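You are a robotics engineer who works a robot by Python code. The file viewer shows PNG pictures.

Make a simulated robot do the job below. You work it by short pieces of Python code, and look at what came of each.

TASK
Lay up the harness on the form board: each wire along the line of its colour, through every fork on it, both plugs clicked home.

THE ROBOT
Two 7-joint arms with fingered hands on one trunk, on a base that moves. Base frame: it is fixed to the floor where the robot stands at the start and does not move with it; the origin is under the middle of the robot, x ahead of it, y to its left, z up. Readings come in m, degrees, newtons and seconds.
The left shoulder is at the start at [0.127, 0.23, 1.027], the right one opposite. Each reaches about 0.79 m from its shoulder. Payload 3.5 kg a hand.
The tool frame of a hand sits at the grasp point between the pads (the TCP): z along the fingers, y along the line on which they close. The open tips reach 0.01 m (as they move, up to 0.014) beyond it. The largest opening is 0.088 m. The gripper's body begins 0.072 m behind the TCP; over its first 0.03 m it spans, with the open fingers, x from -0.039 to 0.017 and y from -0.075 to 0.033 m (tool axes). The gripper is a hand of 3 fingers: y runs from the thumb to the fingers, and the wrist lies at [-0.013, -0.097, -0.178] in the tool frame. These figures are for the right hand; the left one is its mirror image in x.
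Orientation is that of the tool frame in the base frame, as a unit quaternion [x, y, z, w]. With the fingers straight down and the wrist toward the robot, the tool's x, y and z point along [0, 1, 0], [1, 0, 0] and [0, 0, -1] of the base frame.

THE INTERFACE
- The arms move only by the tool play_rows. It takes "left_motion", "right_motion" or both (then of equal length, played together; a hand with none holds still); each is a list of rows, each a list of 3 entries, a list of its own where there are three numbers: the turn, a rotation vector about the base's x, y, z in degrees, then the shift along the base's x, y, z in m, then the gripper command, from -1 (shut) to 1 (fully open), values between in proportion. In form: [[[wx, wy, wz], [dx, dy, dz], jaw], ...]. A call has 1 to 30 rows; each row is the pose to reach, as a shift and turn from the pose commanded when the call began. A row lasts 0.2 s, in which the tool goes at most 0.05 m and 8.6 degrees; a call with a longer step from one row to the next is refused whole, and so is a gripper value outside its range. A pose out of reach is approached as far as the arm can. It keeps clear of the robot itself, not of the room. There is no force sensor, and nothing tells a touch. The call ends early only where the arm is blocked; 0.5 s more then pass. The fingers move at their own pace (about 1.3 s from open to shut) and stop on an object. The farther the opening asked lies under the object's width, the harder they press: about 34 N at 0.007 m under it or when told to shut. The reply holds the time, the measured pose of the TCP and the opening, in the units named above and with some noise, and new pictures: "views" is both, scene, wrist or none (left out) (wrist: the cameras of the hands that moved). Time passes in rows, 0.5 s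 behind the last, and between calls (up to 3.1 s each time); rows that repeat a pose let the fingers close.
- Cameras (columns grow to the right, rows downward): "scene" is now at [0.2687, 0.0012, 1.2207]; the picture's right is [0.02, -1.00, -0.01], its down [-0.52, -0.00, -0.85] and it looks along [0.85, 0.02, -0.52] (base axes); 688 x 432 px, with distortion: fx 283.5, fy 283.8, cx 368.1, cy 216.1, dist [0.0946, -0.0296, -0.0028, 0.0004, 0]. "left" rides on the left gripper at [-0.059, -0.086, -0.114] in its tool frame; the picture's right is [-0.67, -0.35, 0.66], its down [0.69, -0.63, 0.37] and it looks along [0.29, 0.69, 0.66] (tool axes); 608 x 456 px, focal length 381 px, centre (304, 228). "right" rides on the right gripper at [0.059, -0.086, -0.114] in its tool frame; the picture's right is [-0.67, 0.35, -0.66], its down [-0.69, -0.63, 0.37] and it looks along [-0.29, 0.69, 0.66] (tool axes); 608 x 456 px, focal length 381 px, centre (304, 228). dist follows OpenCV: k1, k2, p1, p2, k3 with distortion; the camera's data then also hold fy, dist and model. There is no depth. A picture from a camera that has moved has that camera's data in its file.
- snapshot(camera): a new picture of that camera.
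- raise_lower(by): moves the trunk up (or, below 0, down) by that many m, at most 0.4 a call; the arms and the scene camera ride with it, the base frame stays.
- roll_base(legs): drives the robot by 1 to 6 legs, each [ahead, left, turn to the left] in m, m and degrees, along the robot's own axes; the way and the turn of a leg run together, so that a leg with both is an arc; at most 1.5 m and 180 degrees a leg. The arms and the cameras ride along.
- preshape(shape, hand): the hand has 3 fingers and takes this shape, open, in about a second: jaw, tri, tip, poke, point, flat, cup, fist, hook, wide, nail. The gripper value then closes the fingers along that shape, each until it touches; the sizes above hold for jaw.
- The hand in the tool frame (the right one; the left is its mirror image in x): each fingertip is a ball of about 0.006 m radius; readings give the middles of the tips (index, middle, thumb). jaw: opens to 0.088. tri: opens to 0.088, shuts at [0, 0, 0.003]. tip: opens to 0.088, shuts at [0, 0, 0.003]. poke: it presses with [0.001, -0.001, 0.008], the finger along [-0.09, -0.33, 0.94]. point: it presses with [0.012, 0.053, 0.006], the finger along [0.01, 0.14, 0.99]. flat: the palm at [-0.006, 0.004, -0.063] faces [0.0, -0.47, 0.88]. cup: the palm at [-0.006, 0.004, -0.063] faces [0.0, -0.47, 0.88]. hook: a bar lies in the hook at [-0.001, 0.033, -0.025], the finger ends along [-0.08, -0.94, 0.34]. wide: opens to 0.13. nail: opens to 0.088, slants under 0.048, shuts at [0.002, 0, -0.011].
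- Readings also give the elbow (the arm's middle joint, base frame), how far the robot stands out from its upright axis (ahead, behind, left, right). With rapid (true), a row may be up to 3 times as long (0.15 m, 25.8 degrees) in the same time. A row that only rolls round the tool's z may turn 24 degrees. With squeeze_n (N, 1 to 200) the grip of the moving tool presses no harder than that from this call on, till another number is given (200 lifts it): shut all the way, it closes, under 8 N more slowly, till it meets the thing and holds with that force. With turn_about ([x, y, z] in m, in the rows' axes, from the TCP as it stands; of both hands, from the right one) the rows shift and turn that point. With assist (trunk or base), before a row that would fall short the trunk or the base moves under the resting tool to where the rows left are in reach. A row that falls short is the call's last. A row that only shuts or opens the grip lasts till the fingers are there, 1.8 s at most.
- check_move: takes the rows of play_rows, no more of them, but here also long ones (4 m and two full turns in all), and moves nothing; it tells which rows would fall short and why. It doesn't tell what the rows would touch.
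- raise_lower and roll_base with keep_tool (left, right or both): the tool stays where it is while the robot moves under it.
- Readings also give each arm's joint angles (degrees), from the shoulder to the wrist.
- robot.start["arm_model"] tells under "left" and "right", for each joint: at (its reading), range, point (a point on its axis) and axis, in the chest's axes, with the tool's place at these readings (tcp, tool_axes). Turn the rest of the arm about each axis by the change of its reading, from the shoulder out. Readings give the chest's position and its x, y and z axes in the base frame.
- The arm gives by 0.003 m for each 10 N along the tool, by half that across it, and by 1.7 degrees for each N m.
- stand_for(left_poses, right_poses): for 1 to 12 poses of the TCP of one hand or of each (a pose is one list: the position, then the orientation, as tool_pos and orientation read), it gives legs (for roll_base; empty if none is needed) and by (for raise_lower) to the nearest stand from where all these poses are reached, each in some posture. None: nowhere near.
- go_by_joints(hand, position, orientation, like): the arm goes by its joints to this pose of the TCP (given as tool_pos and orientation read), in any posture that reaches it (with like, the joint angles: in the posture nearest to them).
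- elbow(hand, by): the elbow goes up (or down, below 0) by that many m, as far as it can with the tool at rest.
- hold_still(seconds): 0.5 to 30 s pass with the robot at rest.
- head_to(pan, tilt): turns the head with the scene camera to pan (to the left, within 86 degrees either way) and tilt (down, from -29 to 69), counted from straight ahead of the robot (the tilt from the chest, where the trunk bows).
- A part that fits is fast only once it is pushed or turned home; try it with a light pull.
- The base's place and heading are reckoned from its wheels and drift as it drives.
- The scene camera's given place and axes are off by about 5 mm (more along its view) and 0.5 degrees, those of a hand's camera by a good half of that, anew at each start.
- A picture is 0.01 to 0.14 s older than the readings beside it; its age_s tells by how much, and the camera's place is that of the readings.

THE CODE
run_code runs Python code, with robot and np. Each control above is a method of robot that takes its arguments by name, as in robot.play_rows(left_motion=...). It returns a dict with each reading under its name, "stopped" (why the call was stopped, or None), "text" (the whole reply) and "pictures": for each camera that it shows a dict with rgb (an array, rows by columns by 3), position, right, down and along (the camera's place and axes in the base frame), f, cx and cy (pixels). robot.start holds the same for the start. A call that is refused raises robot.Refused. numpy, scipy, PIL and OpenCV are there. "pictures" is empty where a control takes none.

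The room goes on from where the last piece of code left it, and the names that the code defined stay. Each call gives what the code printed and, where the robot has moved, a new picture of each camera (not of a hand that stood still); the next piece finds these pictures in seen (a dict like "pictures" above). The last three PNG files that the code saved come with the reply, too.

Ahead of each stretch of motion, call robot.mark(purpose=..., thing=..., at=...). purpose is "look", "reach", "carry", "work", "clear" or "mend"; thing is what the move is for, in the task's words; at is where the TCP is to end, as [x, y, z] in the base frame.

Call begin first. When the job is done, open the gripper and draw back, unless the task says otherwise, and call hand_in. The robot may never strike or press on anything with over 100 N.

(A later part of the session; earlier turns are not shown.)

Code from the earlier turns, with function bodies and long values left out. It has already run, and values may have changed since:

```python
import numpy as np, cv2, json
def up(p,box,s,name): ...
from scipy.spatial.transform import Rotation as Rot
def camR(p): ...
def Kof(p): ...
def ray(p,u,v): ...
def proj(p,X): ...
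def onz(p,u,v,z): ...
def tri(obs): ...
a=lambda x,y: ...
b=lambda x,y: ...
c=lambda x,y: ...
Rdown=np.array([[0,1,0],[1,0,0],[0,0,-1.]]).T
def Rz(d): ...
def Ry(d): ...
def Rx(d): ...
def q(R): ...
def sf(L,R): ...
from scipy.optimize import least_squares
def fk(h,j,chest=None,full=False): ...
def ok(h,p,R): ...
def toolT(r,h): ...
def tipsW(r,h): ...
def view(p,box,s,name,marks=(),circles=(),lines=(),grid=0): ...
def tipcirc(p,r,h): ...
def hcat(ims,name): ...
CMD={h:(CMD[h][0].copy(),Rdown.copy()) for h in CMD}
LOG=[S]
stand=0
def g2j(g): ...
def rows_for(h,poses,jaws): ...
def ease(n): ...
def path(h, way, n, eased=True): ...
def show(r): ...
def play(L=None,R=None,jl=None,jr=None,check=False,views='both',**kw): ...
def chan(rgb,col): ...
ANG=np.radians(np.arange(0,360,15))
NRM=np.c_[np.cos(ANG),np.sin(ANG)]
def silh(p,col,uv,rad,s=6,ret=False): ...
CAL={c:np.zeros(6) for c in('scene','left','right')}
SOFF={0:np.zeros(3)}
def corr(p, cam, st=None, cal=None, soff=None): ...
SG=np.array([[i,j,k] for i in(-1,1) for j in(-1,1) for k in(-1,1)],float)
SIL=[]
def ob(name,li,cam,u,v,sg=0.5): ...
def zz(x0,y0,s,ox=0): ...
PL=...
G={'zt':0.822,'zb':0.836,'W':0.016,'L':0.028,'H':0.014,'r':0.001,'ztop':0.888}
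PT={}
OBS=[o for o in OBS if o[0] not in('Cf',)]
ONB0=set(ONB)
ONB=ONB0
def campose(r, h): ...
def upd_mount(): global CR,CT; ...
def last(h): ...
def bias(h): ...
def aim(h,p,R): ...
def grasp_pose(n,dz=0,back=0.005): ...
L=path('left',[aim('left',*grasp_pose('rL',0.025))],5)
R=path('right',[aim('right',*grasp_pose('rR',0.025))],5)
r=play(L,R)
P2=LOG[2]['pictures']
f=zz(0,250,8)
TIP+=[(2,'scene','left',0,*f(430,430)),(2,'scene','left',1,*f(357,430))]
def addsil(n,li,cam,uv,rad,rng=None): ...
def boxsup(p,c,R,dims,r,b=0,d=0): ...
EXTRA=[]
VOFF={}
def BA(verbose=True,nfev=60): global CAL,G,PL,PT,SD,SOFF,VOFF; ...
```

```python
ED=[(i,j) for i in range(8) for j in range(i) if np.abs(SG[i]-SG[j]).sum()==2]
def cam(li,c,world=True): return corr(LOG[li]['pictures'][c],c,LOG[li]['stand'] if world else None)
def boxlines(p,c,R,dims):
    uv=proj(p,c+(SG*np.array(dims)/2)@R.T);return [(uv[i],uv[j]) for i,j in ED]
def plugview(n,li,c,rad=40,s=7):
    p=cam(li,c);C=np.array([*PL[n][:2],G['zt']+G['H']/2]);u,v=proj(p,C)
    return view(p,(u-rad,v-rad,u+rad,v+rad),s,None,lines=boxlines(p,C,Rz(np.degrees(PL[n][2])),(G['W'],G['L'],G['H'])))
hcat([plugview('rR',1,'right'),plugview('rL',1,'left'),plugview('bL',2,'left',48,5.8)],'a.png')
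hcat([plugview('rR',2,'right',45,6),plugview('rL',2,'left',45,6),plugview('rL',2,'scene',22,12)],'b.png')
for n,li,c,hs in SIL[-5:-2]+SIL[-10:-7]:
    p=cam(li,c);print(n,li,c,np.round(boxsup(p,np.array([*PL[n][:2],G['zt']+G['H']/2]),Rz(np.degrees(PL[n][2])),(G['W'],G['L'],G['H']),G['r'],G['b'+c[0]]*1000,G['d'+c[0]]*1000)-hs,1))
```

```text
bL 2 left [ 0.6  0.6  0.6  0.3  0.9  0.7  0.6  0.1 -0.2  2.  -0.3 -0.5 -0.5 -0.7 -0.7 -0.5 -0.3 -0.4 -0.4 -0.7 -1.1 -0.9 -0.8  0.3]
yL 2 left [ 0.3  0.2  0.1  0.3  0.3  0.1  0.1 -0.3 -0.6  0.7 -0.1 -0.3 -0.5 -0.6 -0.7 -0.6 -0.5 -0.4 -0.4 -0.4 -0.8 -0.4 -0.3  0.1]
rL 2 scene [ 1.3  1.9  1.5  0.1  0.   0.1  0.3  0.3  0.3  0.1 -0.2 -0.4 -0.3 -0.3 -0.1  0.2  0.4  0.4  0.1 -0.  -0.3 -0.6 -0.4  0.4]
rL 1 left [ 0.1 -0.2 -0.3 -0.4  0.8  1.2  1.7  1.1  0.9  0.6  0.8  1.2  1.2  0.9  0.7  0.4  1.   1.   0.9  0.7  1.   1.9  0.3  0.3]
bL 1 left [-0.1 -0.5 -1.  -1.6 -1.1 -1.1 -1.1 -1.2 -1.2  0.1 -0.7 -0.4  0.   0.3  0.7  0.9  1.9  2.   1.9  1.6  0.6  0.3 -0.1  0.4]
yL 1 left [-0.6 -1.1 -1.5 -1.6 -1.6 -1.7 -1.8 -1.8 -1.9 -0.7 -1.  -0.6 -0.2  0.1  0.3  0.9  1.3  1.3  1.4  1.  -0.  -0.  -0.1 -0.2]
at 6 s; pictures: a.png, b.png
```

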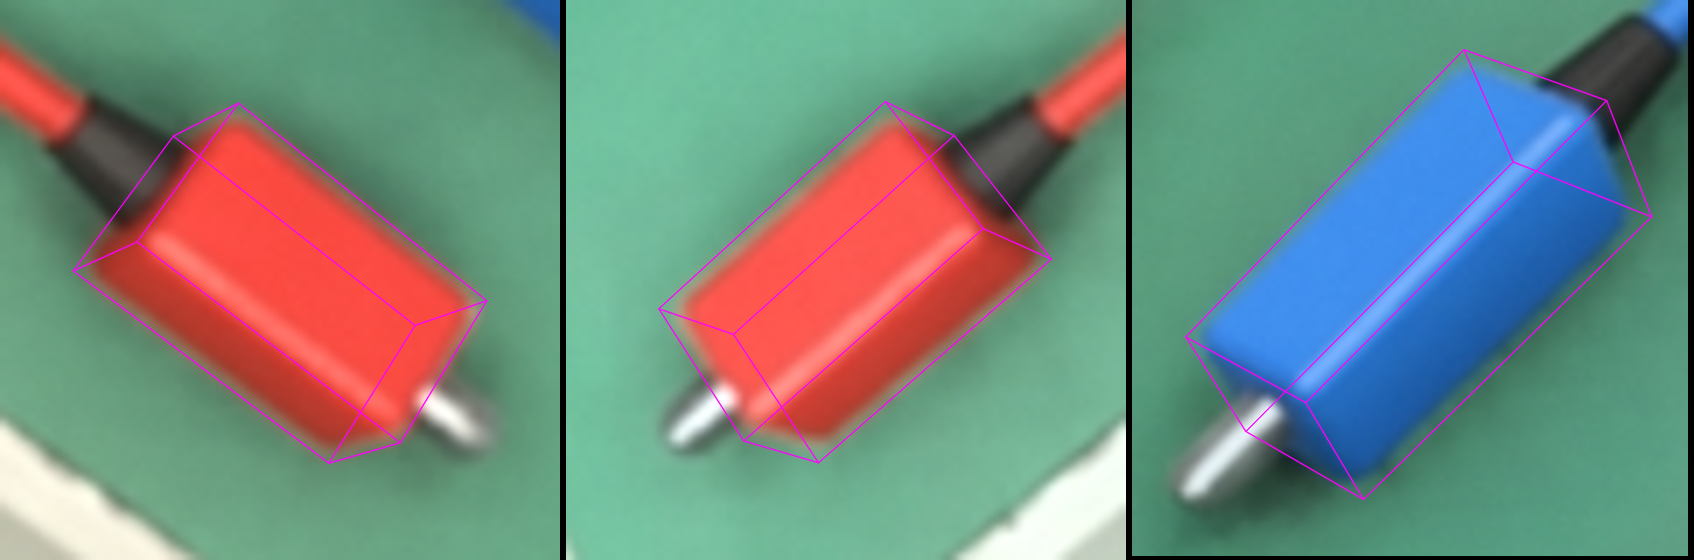

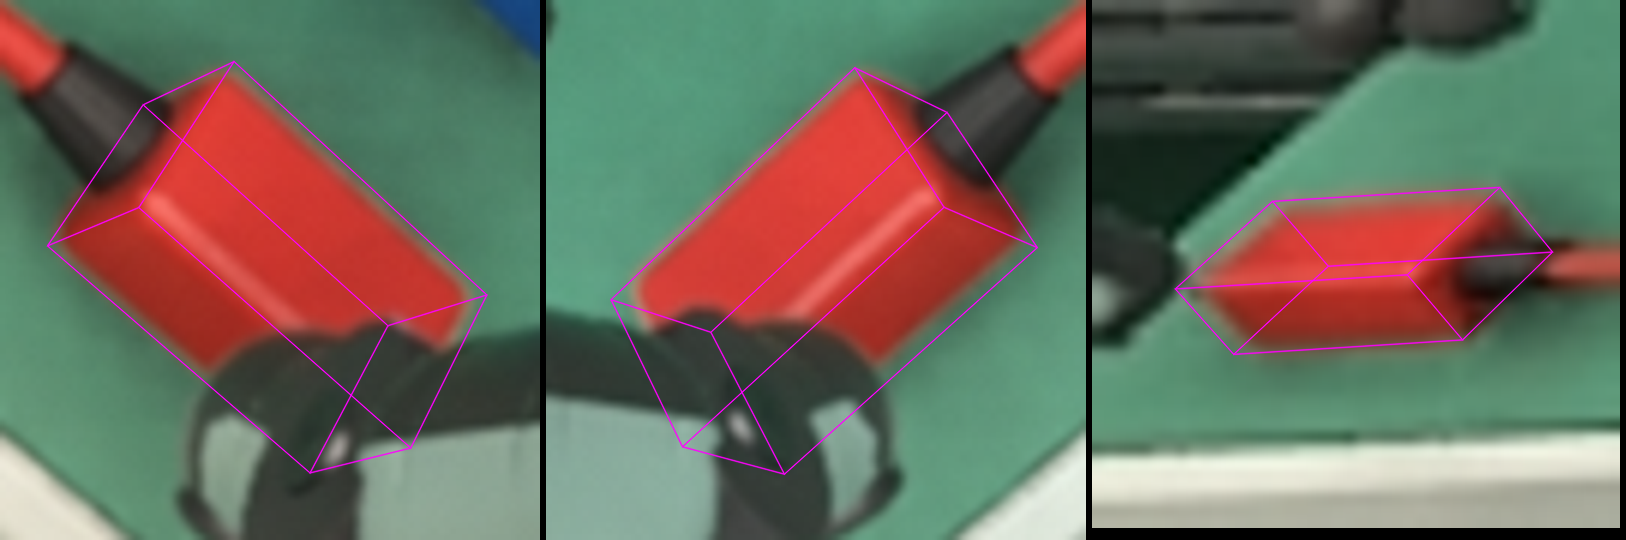

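```python
for c in('left','right','scene'):
    s=robot.snapshot(camera=c)['pictures'][c]
    for nm,p in(('log',LOG[2]['pictures'][c]),('seen',seen[c]),('snap',s)): print(c,nm,p['position'],p['along'],p['age_s'])
    g=lambda p:cv2.cvtColor(p['rgb'],cv2.COLOR_RGB2GRAY).astype(np.float32)
    print(cv2.phaseCorrelate(g(LOG[2]['pictures'][c]),g(s)),np.abs(g(s)-g(seen[c])).mean())
    if c=='left': print(silh(s,'b',(497,78),55)-silh(LOG[2]['pictures'][c],'b',(497,78),55))
```

```text
left log [0.5003 0.4634 0.9731] [ 0.6797  0.3199 -0.6601] 0.032
left seen [0.5003 0.4634 0.9731] [ 0.6797  0.3199 -0.6601] 0.032
left snap [0.5003 0.4634 0.9731] [ 0.6797  0.3199 -0.6601] 0.032
((0.490655953265275, -0.00677578922613975), 0.9836854028320312) 10.571055
[ 0.      0.0431  0.0223  0.1179 -0.0223 -0.0747  0.      0.      0.1296  0.1179  0.0223 -0.0431  0.      0.0116  0.0833  0.      0.0223 -0.0431  0.
  0.0431 -0.0163  0.      0.      0.0747]
right log [ 0.5357 -0.1434  0.9734] [ 0.7121 -0.2348 -0.6617] 0.018
right seen [ 0.5357 -0.1434  0.9734] [ 0.7121 -0.2348 -0.6617] 0.018
right snap [ 0.5357 -0.1434  0.9734] [ 0.7121 -0.2348 -0.6617] 0.018
((0.47514191762303426, -0.0029888611211674743), 1.0110246728515624) 8.654075
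scene log [0.2678 0.0032 1.2233] [ 0.8541  0.0219 -0.5197] 0.044
scene seen [0.2678 0.0032 1.2233] [ 0.8541  0.0219 -0.5197] 0.044
scene snap [0.2678 0.0032 1.2233] [ 0.8541  0.0219 -0.5197] 0.044
((-0.0016091115483618523, 0.0008465824095935659), 0.9962695973154939) 0.75216675
at 6 s; pictures: none, as the robot has not moved
```

```python
def grasp_pose(n,dz=0,back=0.0045,yaw=None):
    x,y,a=PL[n];sgn=1 if n[1]=='R' else -1
    Z=Rz(np.degrees(a) if yaw is None else yaw);return np.array([x,y,G['zt']+0.010+dz])+Z@[0,sgn*back,0],Z@Rdown
def bias(h,k=1):
    r=last(h);t,R=campose(r,h);t2,R2=toolT(r,h)
    return (t+t2)/2-CMD[h][0],Rot.from_matrix([R,R2]).mean().as_matrix()@CMD[h][1].T
L=path('left',[aim('left',*grasp_pose('rL',yaw=4))],4);R=path('right',[aim('right',*grasp_pose('rR',yaw=3.4))],4)
r=play(L,R)
for h in('left','right'): print(campose(r,h)[0],bias(h)[0],r[h+'_fingertips'])
P=r['pictures']
hcat([plugview('rL',3,'left',70,5),plugview('rR',3,'right',70,5)],'a.png')
hcat([view(P['scene'],(0,270,90,350),8,None),view(P['scene'],(455,255,545,335),8,None)],'b.png')
```

```text
t 7.0 stopped None base [-0.004, 0.0006, 0.2] chest [0.072, 0.0006, 1.008]
left [0.5845 0.5265 0.8329] err mm [-1.5  1.4  0.7] rot [-0.05  0.02 -0.17] gap 0.0309 elbow [0.1969, 0.5187, 1.0773] j [82.2, 104.1, -76.5, 88.8, 110.4, -45.3, 23.1]
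right [ 0.6256 -0.1948  0.8354] err mm [-0.9  1.4  3.9] rot [-0.08 -0.03  0.12] gap 0.031 elbow [0.3522, -0.4328, 0.9455] j [74.5, 60.9, -41.5, 106.9, 81.7, -97.7, 82.1]
LOG 3
[0.5859 0.5266 0.8337] [-0.0008  0.0015  0.0011] [[-0.0051, 0.0206, 0.0024], [0.0084, 0.0223, 0.0026], [0.0, -0.0225, 0.0028]]
[ 0.6251 -0.197   0.8337] [-0.0011  0.0003  0.0031] [[0.0049, 0.0217, 0.0033], [-0.009, 0.0224, 0.0038], [0.0005, -0.0231, 0.0024]]
at 7 s; pictures: scene, right, left, a.png, b.png
```

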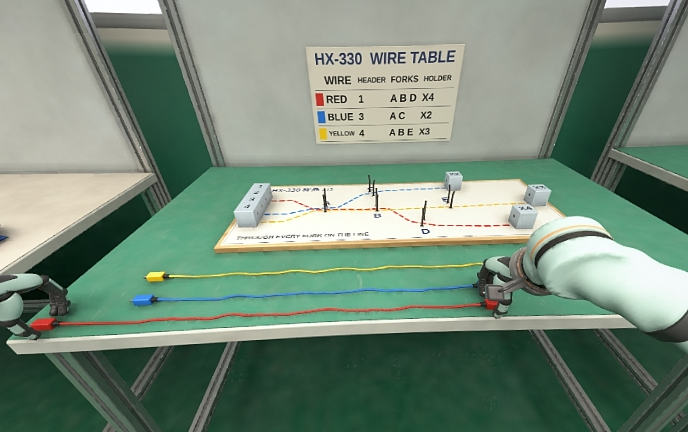

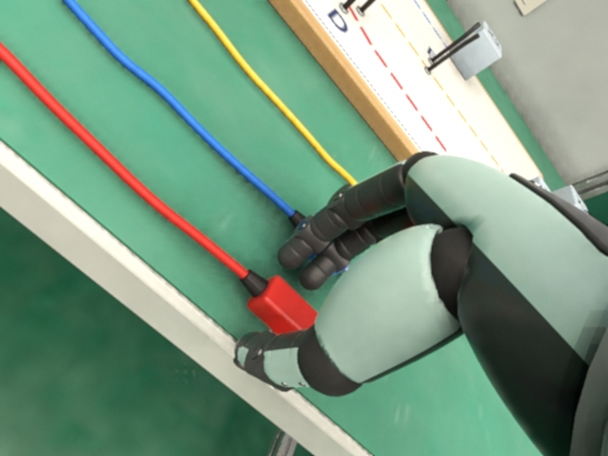

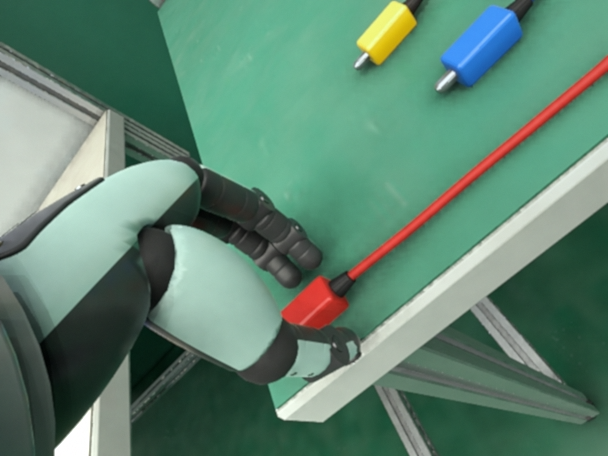

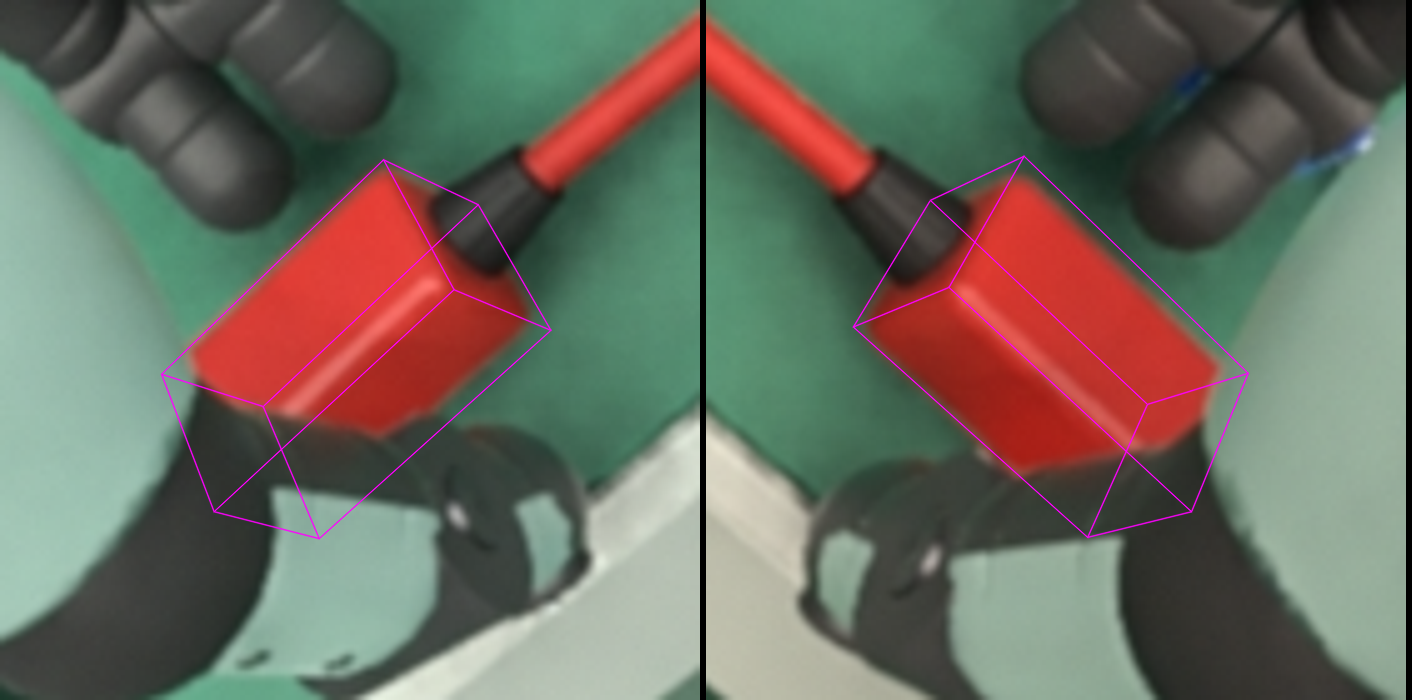

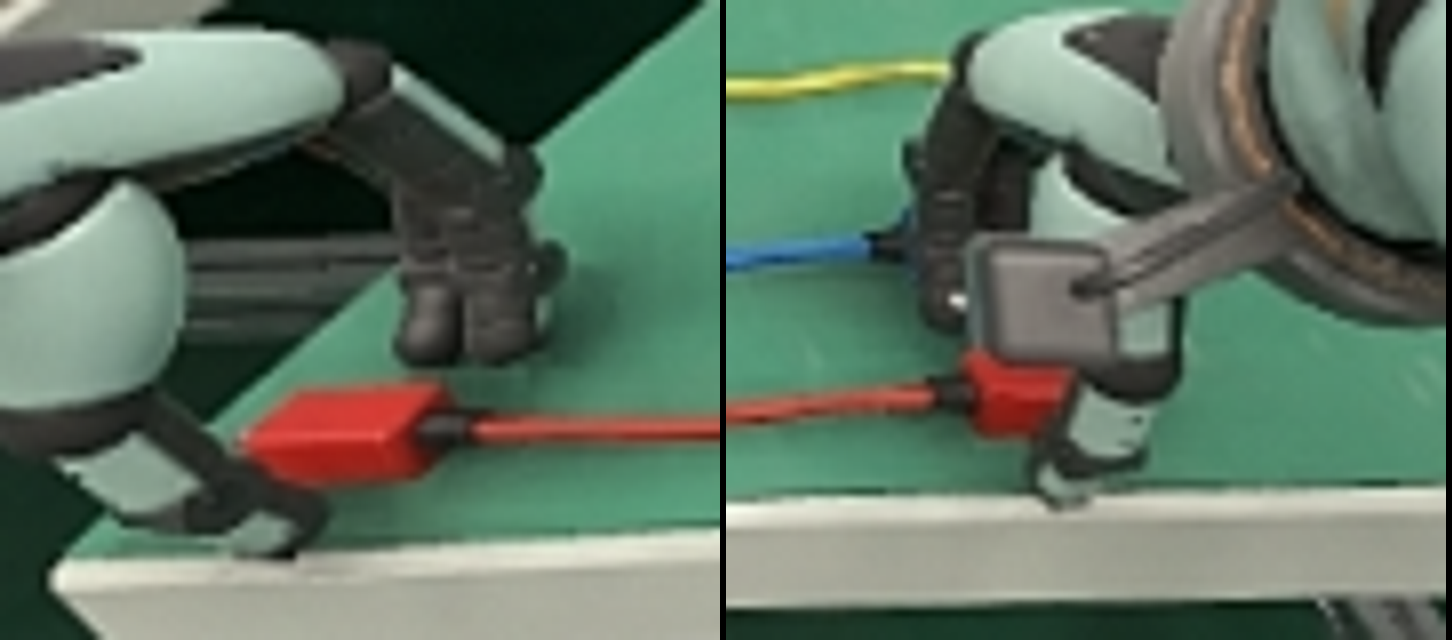

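```python
r=play([CMD['left']],[CMD['right']],-1,-1)
for h in('left','right'): print(campose(r,h)[0],r[h+'_fingertips'])
hcat([plugview('rL',4,'left',70,5),plugview('rR',4,'right',70,5)],'a.png')
P=r['pictures'];hcat([view(P['scene'],(0,270,90,350),8,None),view(P['scene'],(455,255,545,335),8,None)],'b.png')
```

```text
t 8.7 stopped None base [-0.004, 0.0006, 0.2] chest [0.0719, 0.0006, 1.008]
left [0.5845 0.5265 0.8331] err mm [-1.5  1.4  0.9] rot [-0.05  0.02 -0.17] gap 0.0069 elbow [0.1969, 0.5187, 1.0773] j [82.2, 104.1, -76.5, 88.8, 110.4, -45.3, 23.1]
right [ 0.6256 -0.1951  0.835 ] err mm [-0.9  1.1  3.5] rot [-0.08 -0.03  0.12] gap 0.0062 elbow [0.3483, -0.4341, 0.9479] j [74.4, 60.9, -41.5, 106.9, 81.6, -97.6, 82.0]
LOG 4
[0.5859 0.5267 0.8338] [[-0.0049, 0.0104, 0.0036], [0.0099, 0.0109, 0.0032], [-0.001, -0.01, 0.0014]]
[ 0.625  -0.1973  0.8333] [[0.0051, 0.0088, 0.0031], [-0.0102, 0.0089, 0.0032], [-0.0003, -0.0109, 0.0016]]
at 9 s; pictures: scene, right, left, a.png, b.png
```

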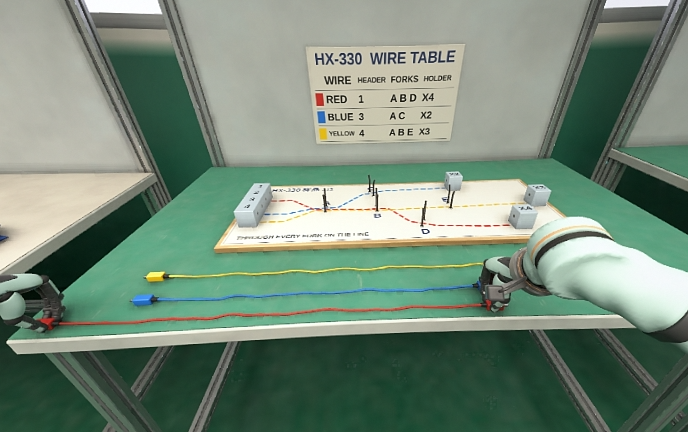

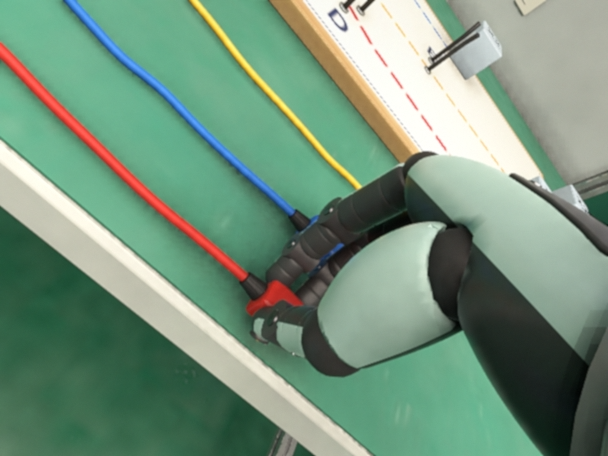

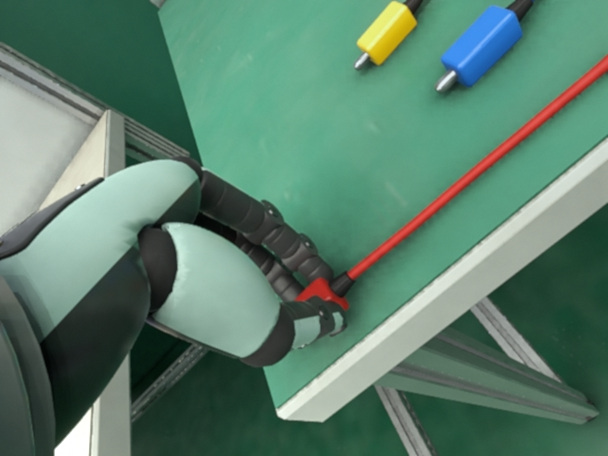

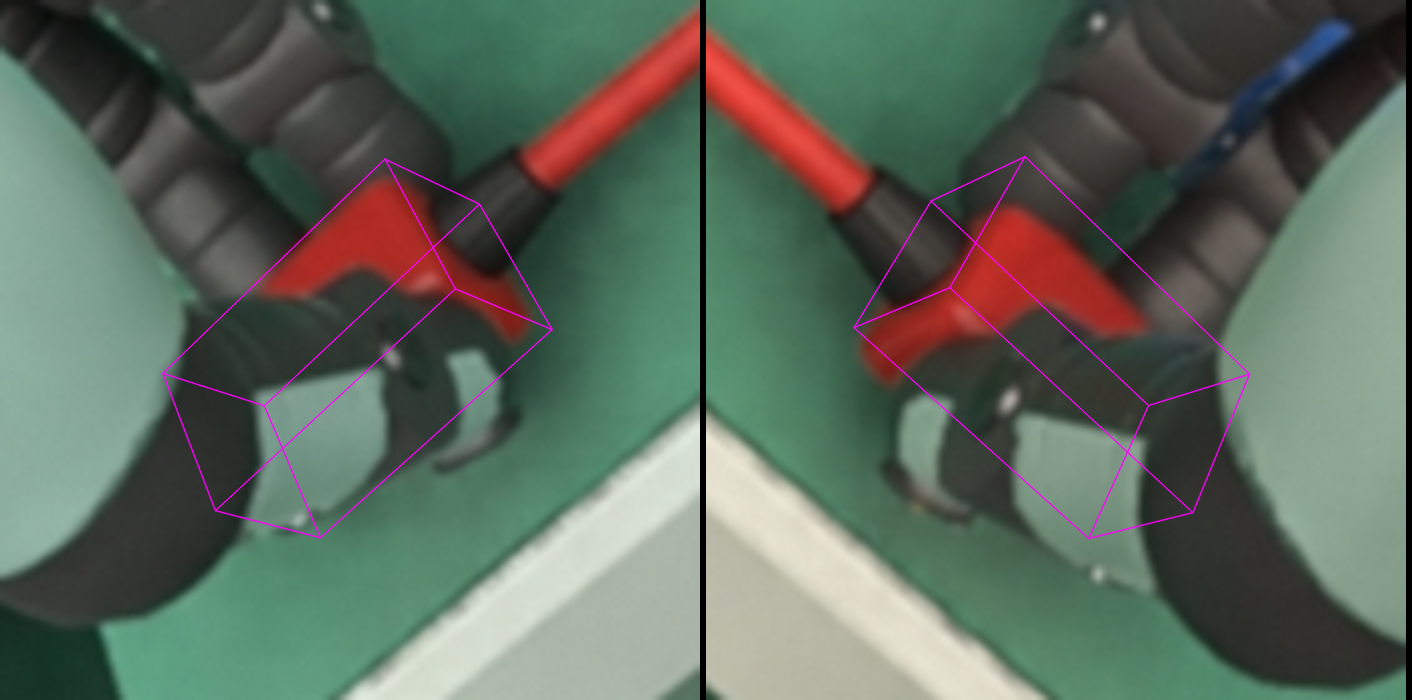

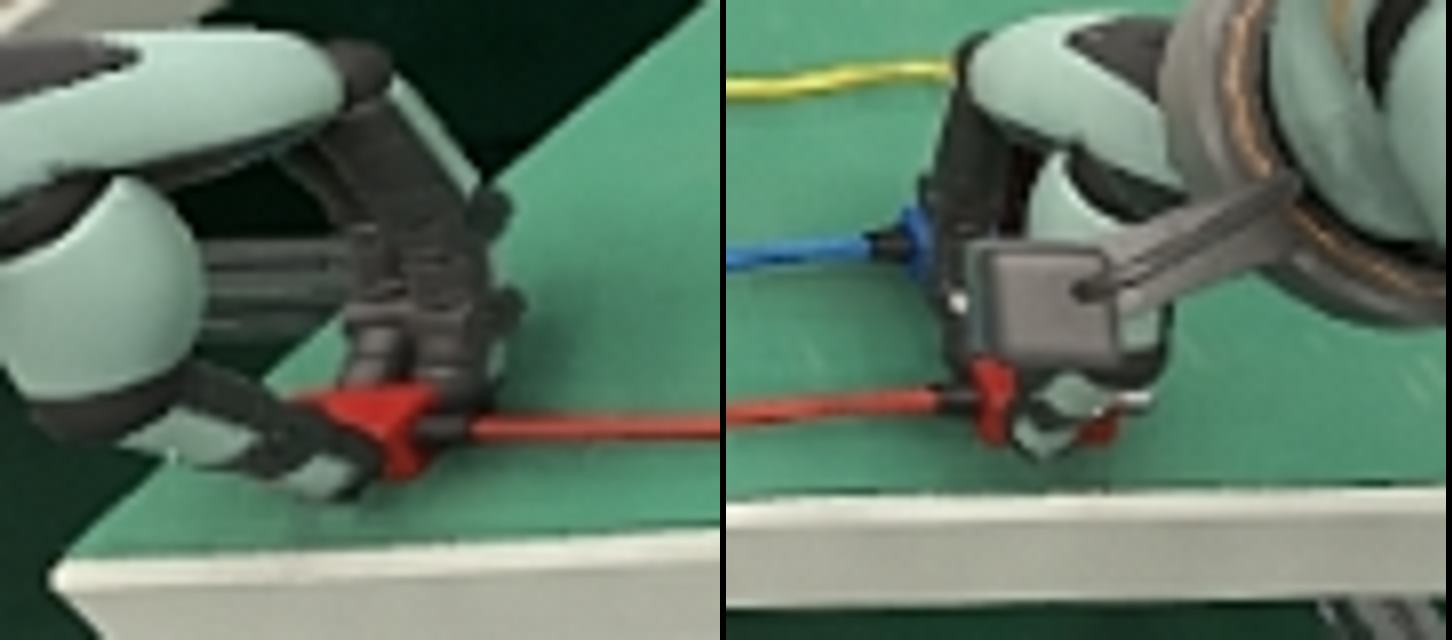

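```python
from scipy.interpolate import PchipInterpolator
def path2(wl,wr,n,eased=True):
    D={};dd=0
    for h,way in(('left',wl),('right',wr)):
        P=[CMD[h][0]];Rs=[CMD[h][1]]
        for w in way: P.append(np.array(w[0],float));Rs.append(Rs[-1] if w[1] is None else w[1])
        P=np.array(P);rv=np.array([Rot.from_matrix(R@Rs[0].T).as_rotvec() for R in Rs]);D[h]=np.c_[P,rv]
        dd=np.maximum(dd,np.maximum(np.maximum(np.linalg.norm(np.diff(P,axis=0),axis=1),np.linalg.norm(np.diff(rv,axis=0),axis=1)*0.33),1e-6))
    s=np.r_[0,np.cumsum(dd)];s/=s[-1];u=ease(n) if eased else np.arange(1,n+1)/n
    return [[(x[:3],Rot.from_rotvec(x[3:]).as_matrix()@CMD[h][1]) for x in PchipInterpolator(s,D[h])(u)] for h in('left','right')]
L,R=path2([([0.586,0.515,0.92],None),([0.63,0.275,1.05],None)],[([0.626,-0.2,0.92],None),([0.655,-0.395,1.05],None)],16)
print(np.round([np.linalg.norm(l[0]-r_[0]) for l,r_ in zip(L,R)],3),np.linalg.norm(CMD['left'][0]-CMD['right'][0]))
c=play(L,R,check=True)
if 'every row is in reach' in c['text']:
    robot.mark(purpose='carry',thing='red wire to the form board',at=[0.98,0.26,0.865])
    r=play(L,R)
    for h in('left','right'): print(r[h+'_fingertips'])
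    P=r['pictures'];hcat([view(P['left'],(260,230,400,370),5,None),view(P['right'],(208,230,348,370),5,None)],'a.png')
```

```text
[0.722 0.721 0.72  0.718 0.715 0.712 0.708 0.704 0.7   0.696 0.691 0.686 0.682 0.677 0.674 0.67 ] 0.7223885947216722
every row is in reach
left fingertips at the last pose, as now bent (base frame): [[0.638, 0.272, 1.049], [0.637, 0.287, 1.049], [0.618, 0.274, 1.05]]
right fingertips at the last pose, as now bent (base frame): [[0.662, -0.389, 1.05], [0.663, -0.405, 1.05], [0.642, -0.395, 1.051]]
t 13.0 stopped None base [-0.004, 0.0006, 0.2] chest [0.0737, 0.0002, 1.0085]
left [0.6272 0.2756 1.0506] err mm [-2.8  0.6  0.6] rot [-0.05  0.02 -0.17] gap 0.0 elbow [0.3152, 0.4465, 1.13] j [121.1, 79.6, -71.2, 91.8, 115.0, -99.3, 75.2]
right [ 0.6547 -0.3949  1.053 ] err mm [-0.3  0.1  3. ] rot [-0.    0.06  0.12] gap 0.006 elbow [0.3295, -0.4559, 1.0587] j [94.0, 74.3, -28.4, 72.1, 110.4, -113.5, 49.0]
LOG 5
[[-0.0032, -0.0142, -0.0061], [0.0125, 0.0223, 0.0078], [0.0063, 0.0063, -0.0044]]
[[0.0051, 0.0088, 0.0031], [-0.0121, 0.0083, 0.003], [-0.0003, -0.0109, 0.0016]]
at 13 s; pictures: scene, right, left, a.png
```

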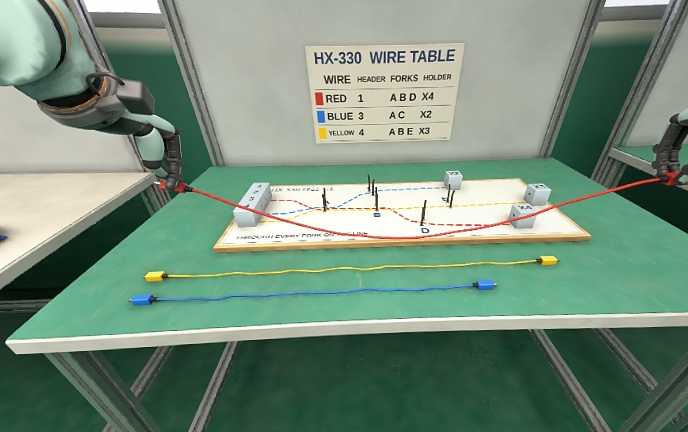

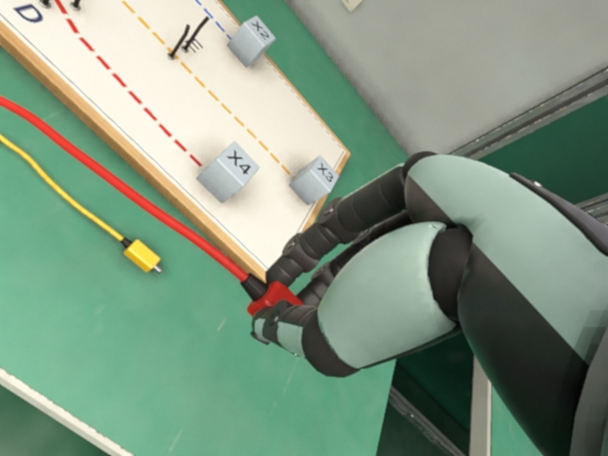

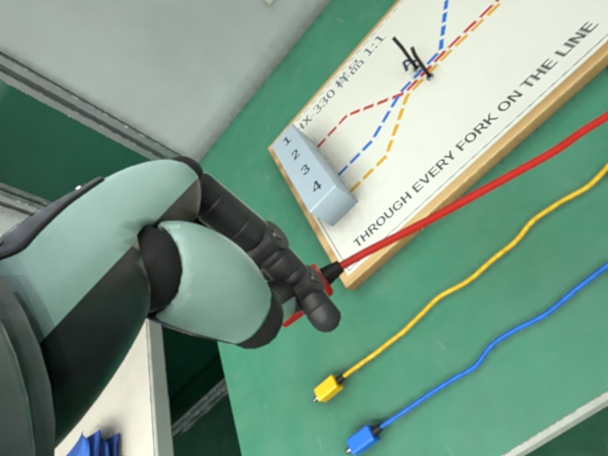

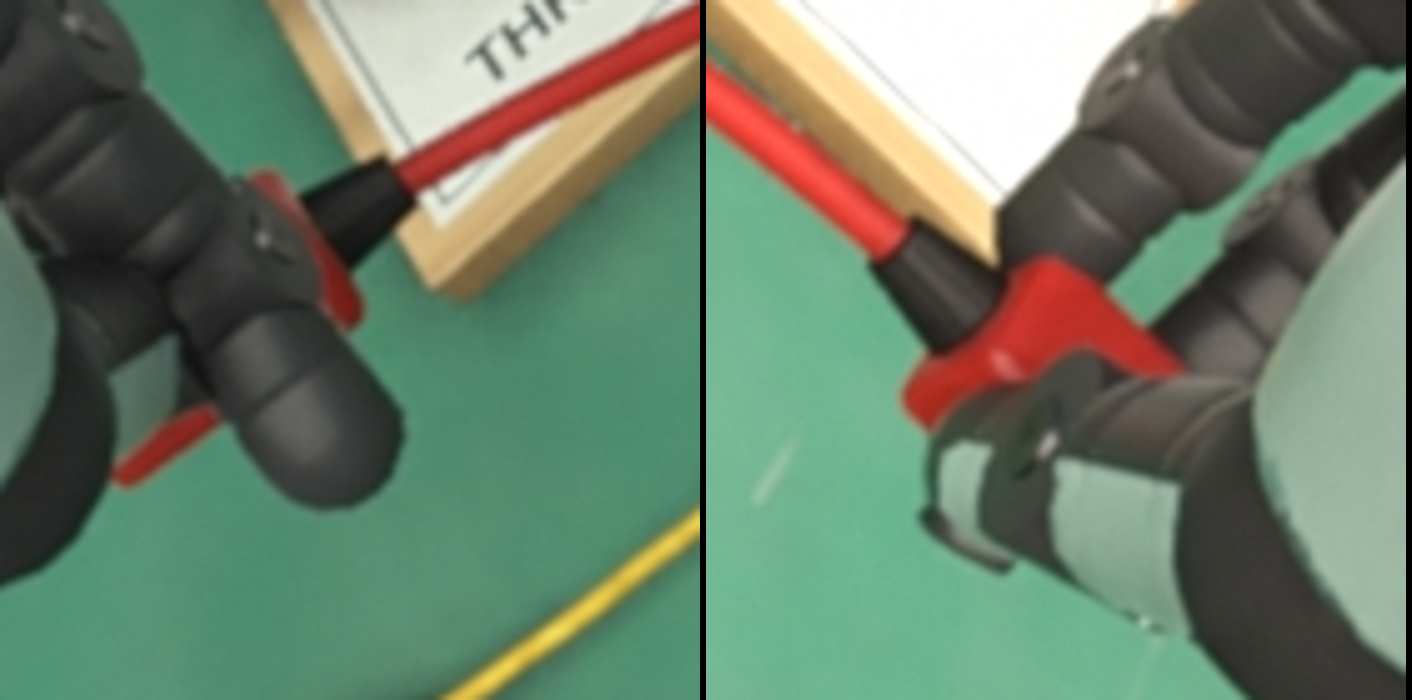

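```python
def resync(r):
    for h in('left','right'): CMD[h]=toolT(r,h)
def roll(legs,**kw):
    global stand
    b0=LOG[-1]['robot x, y, heading']
    r=robot.roll_base(legs=legs,**kw);stand+=1;SOFF[stand]=SOFF[stand-1].copy();r['stand']=stand
    for c in('left','right'):
        if c not in r['pictures']: r['pictures'][c]=robot.snapshot(camera=c)['pictures'][c]
    b1=r['robot x, y, heading'];Z=Rz(b1[2]-b0[2])
    if not kw.get('keep_tool'):
        for h in CMD: CMD[h]=(Z@(CMD[h][0]-[b0[0],b0[1],0])+[b1[0],b1[1],0],Z@CMD[h][1])
    LOG.append(r);show(r);print('LOG',len(LOG)-1,r['stands out']);return r
robot.mark(purpose='carry',thing='red wire to the form board',at=[0.95,0.275,1.05])
r=roll([[0.32,0,0]])
print(r['text'])
```

```text
t 15.8 stopped None base [0.3222, 0.0008, 0.0] chest [0.3964, 0.0008, 1.0066]
left [0.9536 0.2746 1.051 ] err mm [-3.6  1.6  1. ] rot [-0.05  0.18 -0.22] gap 0.0 elbow [0.6359, 0.4463, 1.1299] j [121.0, 79.5, -71.2, 91.8, 115.0, -99.3, 75.2]
right [ 0.977  -0.3972  1.0523] err mm [-2.8 -0.1  2.3] rot [ 0.08  0.14 -0.  ] gap 0.0062 elbow [0.6529, -0.4575, 1.0544] j [94.1, 74.2, -28.4, 71.9, 110.3, -113.5, 48.8]
LOG 6 [0.699, 0.245, 0.514, 0.53]
time_s: 15.8
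left_tool_pos: [0.9536, 0.2746, 1.051]
left_orientation: [0.685, 0.729, 0.0, 0.001]
left_finger_gap: 0.0
left_shape: jaw
left_fingertips: [[-0.0041, -0.014, -0.0069], [0.0093, 0.0226, 0.0091], [0.006, 0.0087, -0.004]]
left_joint angles: [121.0, 79.5, -71.2, 91.8, 115.0, -99.3, 75.2]
left_elbow: [0.6359, 0.4463, 1.1299]
right_tool_pos: [0.977, -0.3972, 1.0523]
right_orientation: [0.686, 0.727, 0.002, 0.0]
right_finger_gap: 0.0062
right_shape: jaw
right_fingertips: [[0.0039, 0.0081, 0.003], [-0.0078, 0.0093, 0.0027], [-0.0003, -0.0109, 0.0016]]
right_joint angles: [94.1, 74.2, -28.4, 71.9, 110.3, -113.5, 48.8]
right_elbow: [0.6529, -0.4575, 1.0544]
trunk travel left (down, up): [-0.099, 0.355]
robot x, y, heading: [0.3222, 0.0008, 0.0]
stands out: [0.699, 0.245, 0.514, 0.53]
chest position: [0.3964, 0.0008, 1.0066]
chest axes: [[0.9437, -0.0039, -0.3307], [0.0042, 1.0, 0.0003], [0.3307, -0.0017, 0.9437]]
head pan, tilt: [1.3, 12.4]
at 16 s; pictures: scene, right, left
```

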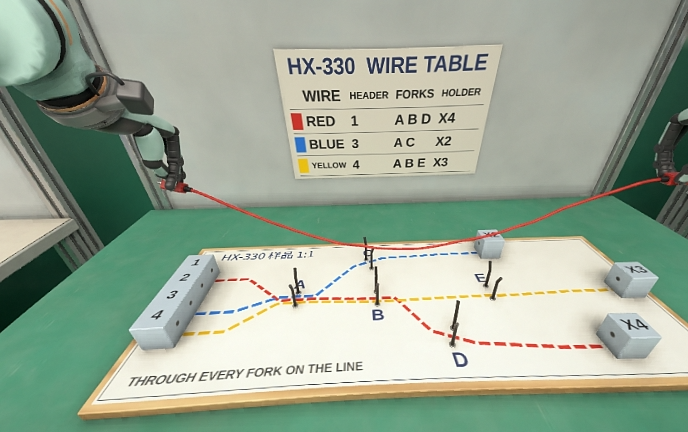

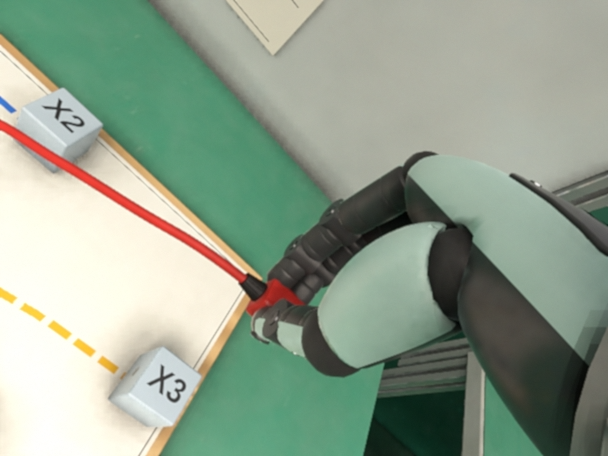

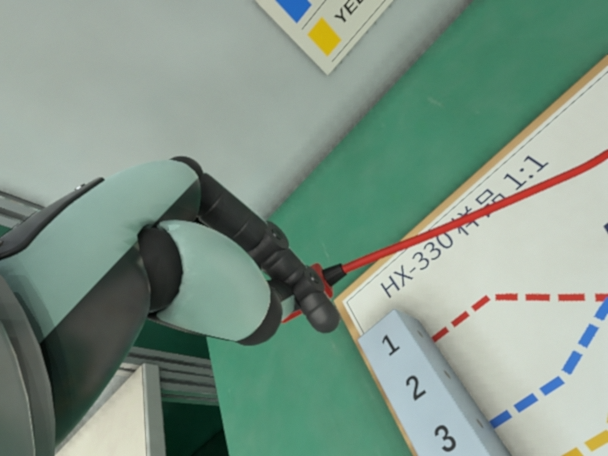

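```python
P6=LOG[6]['pictures'];P5=LOG[5]['pictures']
hcat([view(P6['scene'],(125,245,235,360),8,None),view(P6['left'],(350,300,510,456),5,None)],'a.png')
view(P6['scene'],(275,228,515,372),7,'b.png')
hcat([view(P6['scene'],(585,250,675,370),8,None),view(P6['scene'],(465,220,515,270),8,None)],'c.png')
```

```text
at 16 s; pictures: a.png, b.png, c.png
```

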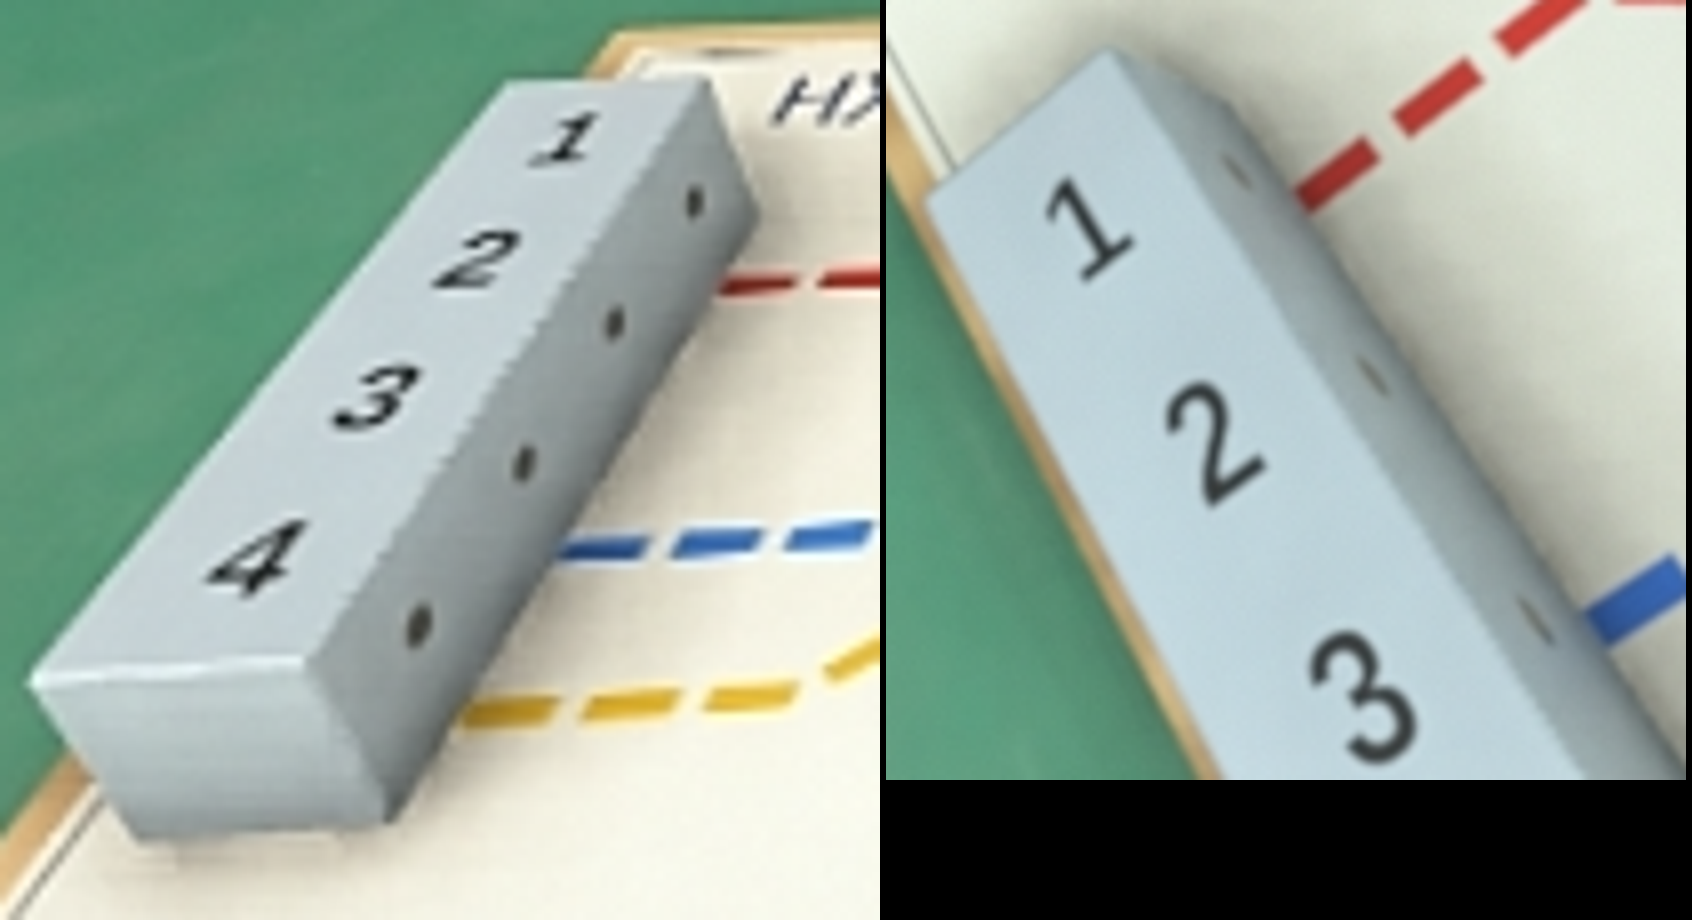

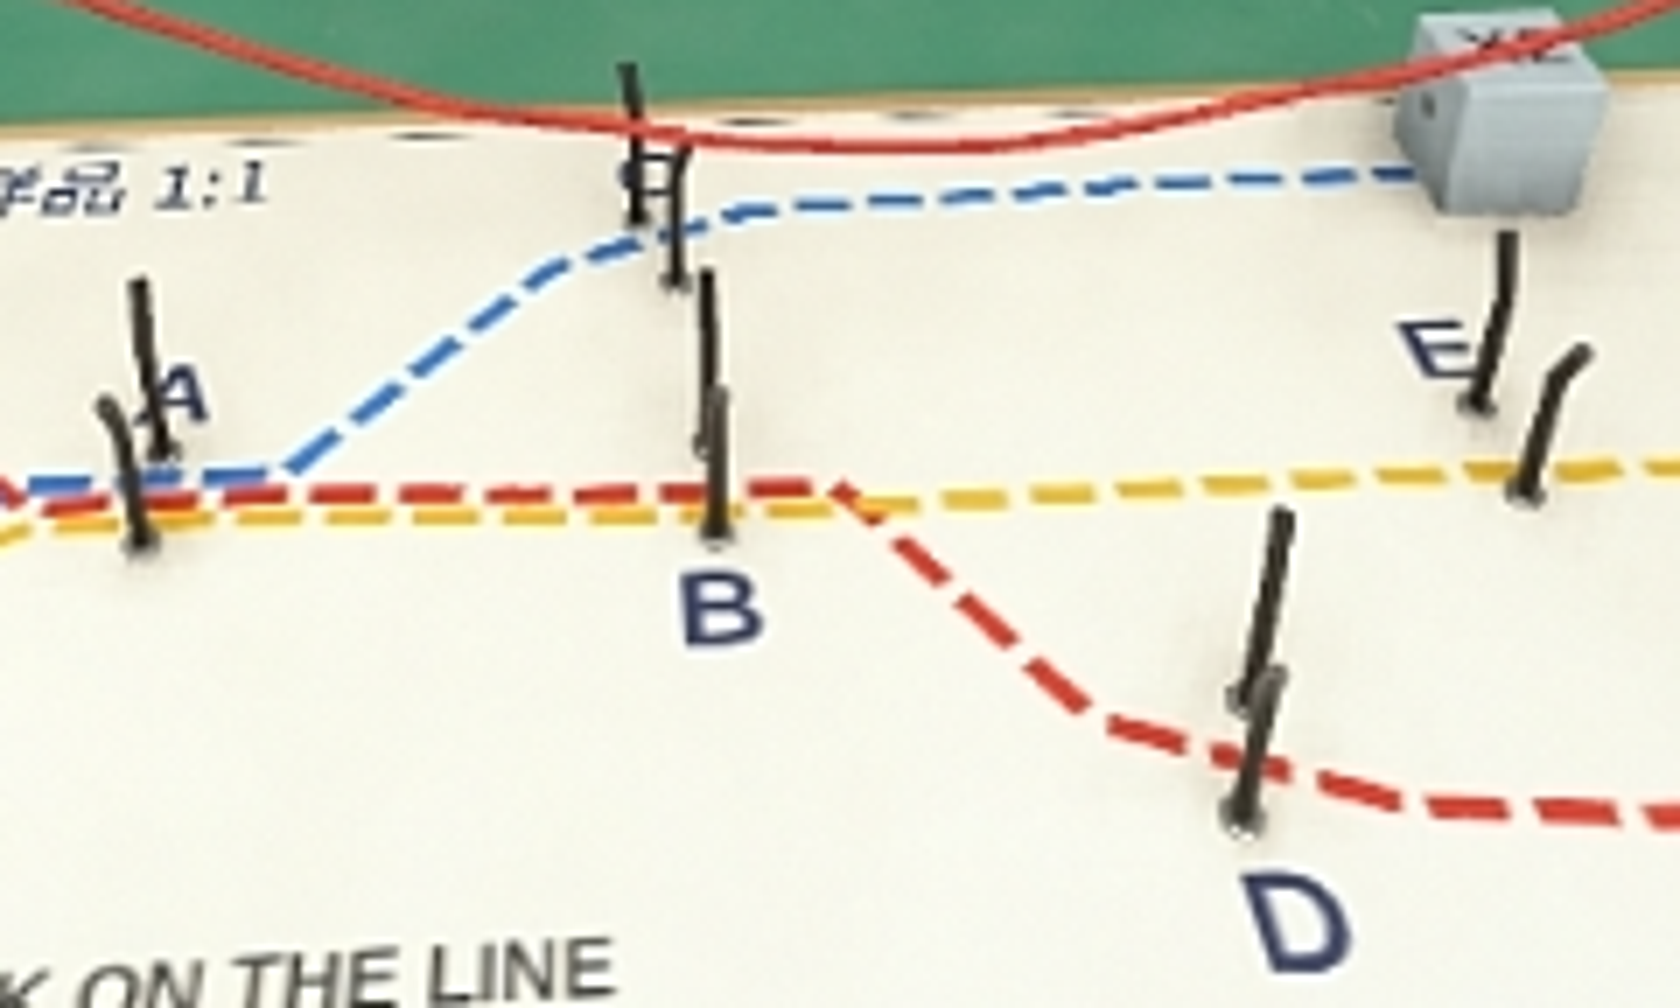

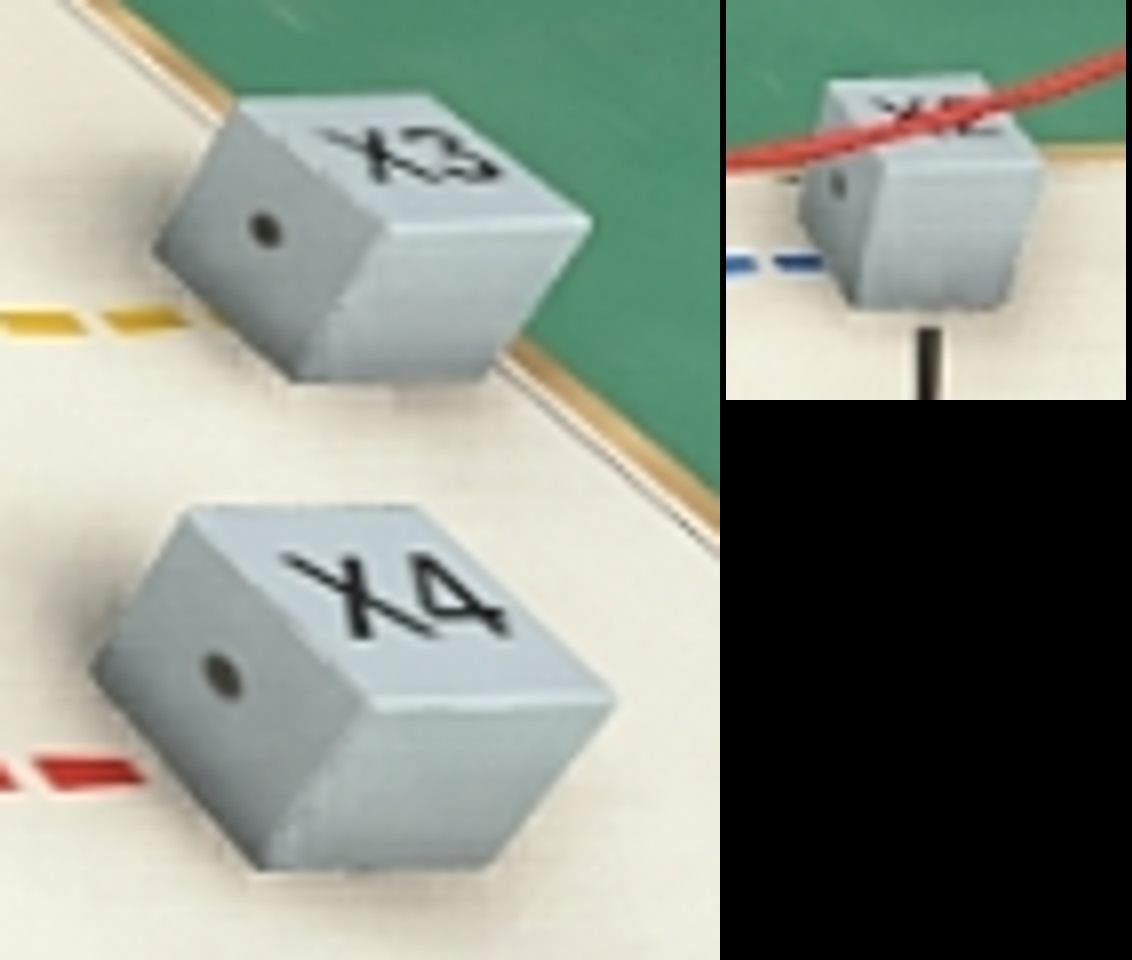

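```python
hcat([view(P5['left'],(262,115,372,235),7,None),view(P5['left'],(380,25,450,95),8,None)],'a.png')
hcat([view(P5['right'],(160,5,285,75),7,None),view(P5['right'],(190,135,355,210),5,None)],'b.png')
hcat([view(P6['right'],(5,80,115,180),7,None),view(P6['right'],(100,335,210,435),7,None)],'c.png')
```

```text
at 16 s; pictures: a.png, b.png, c.png
```

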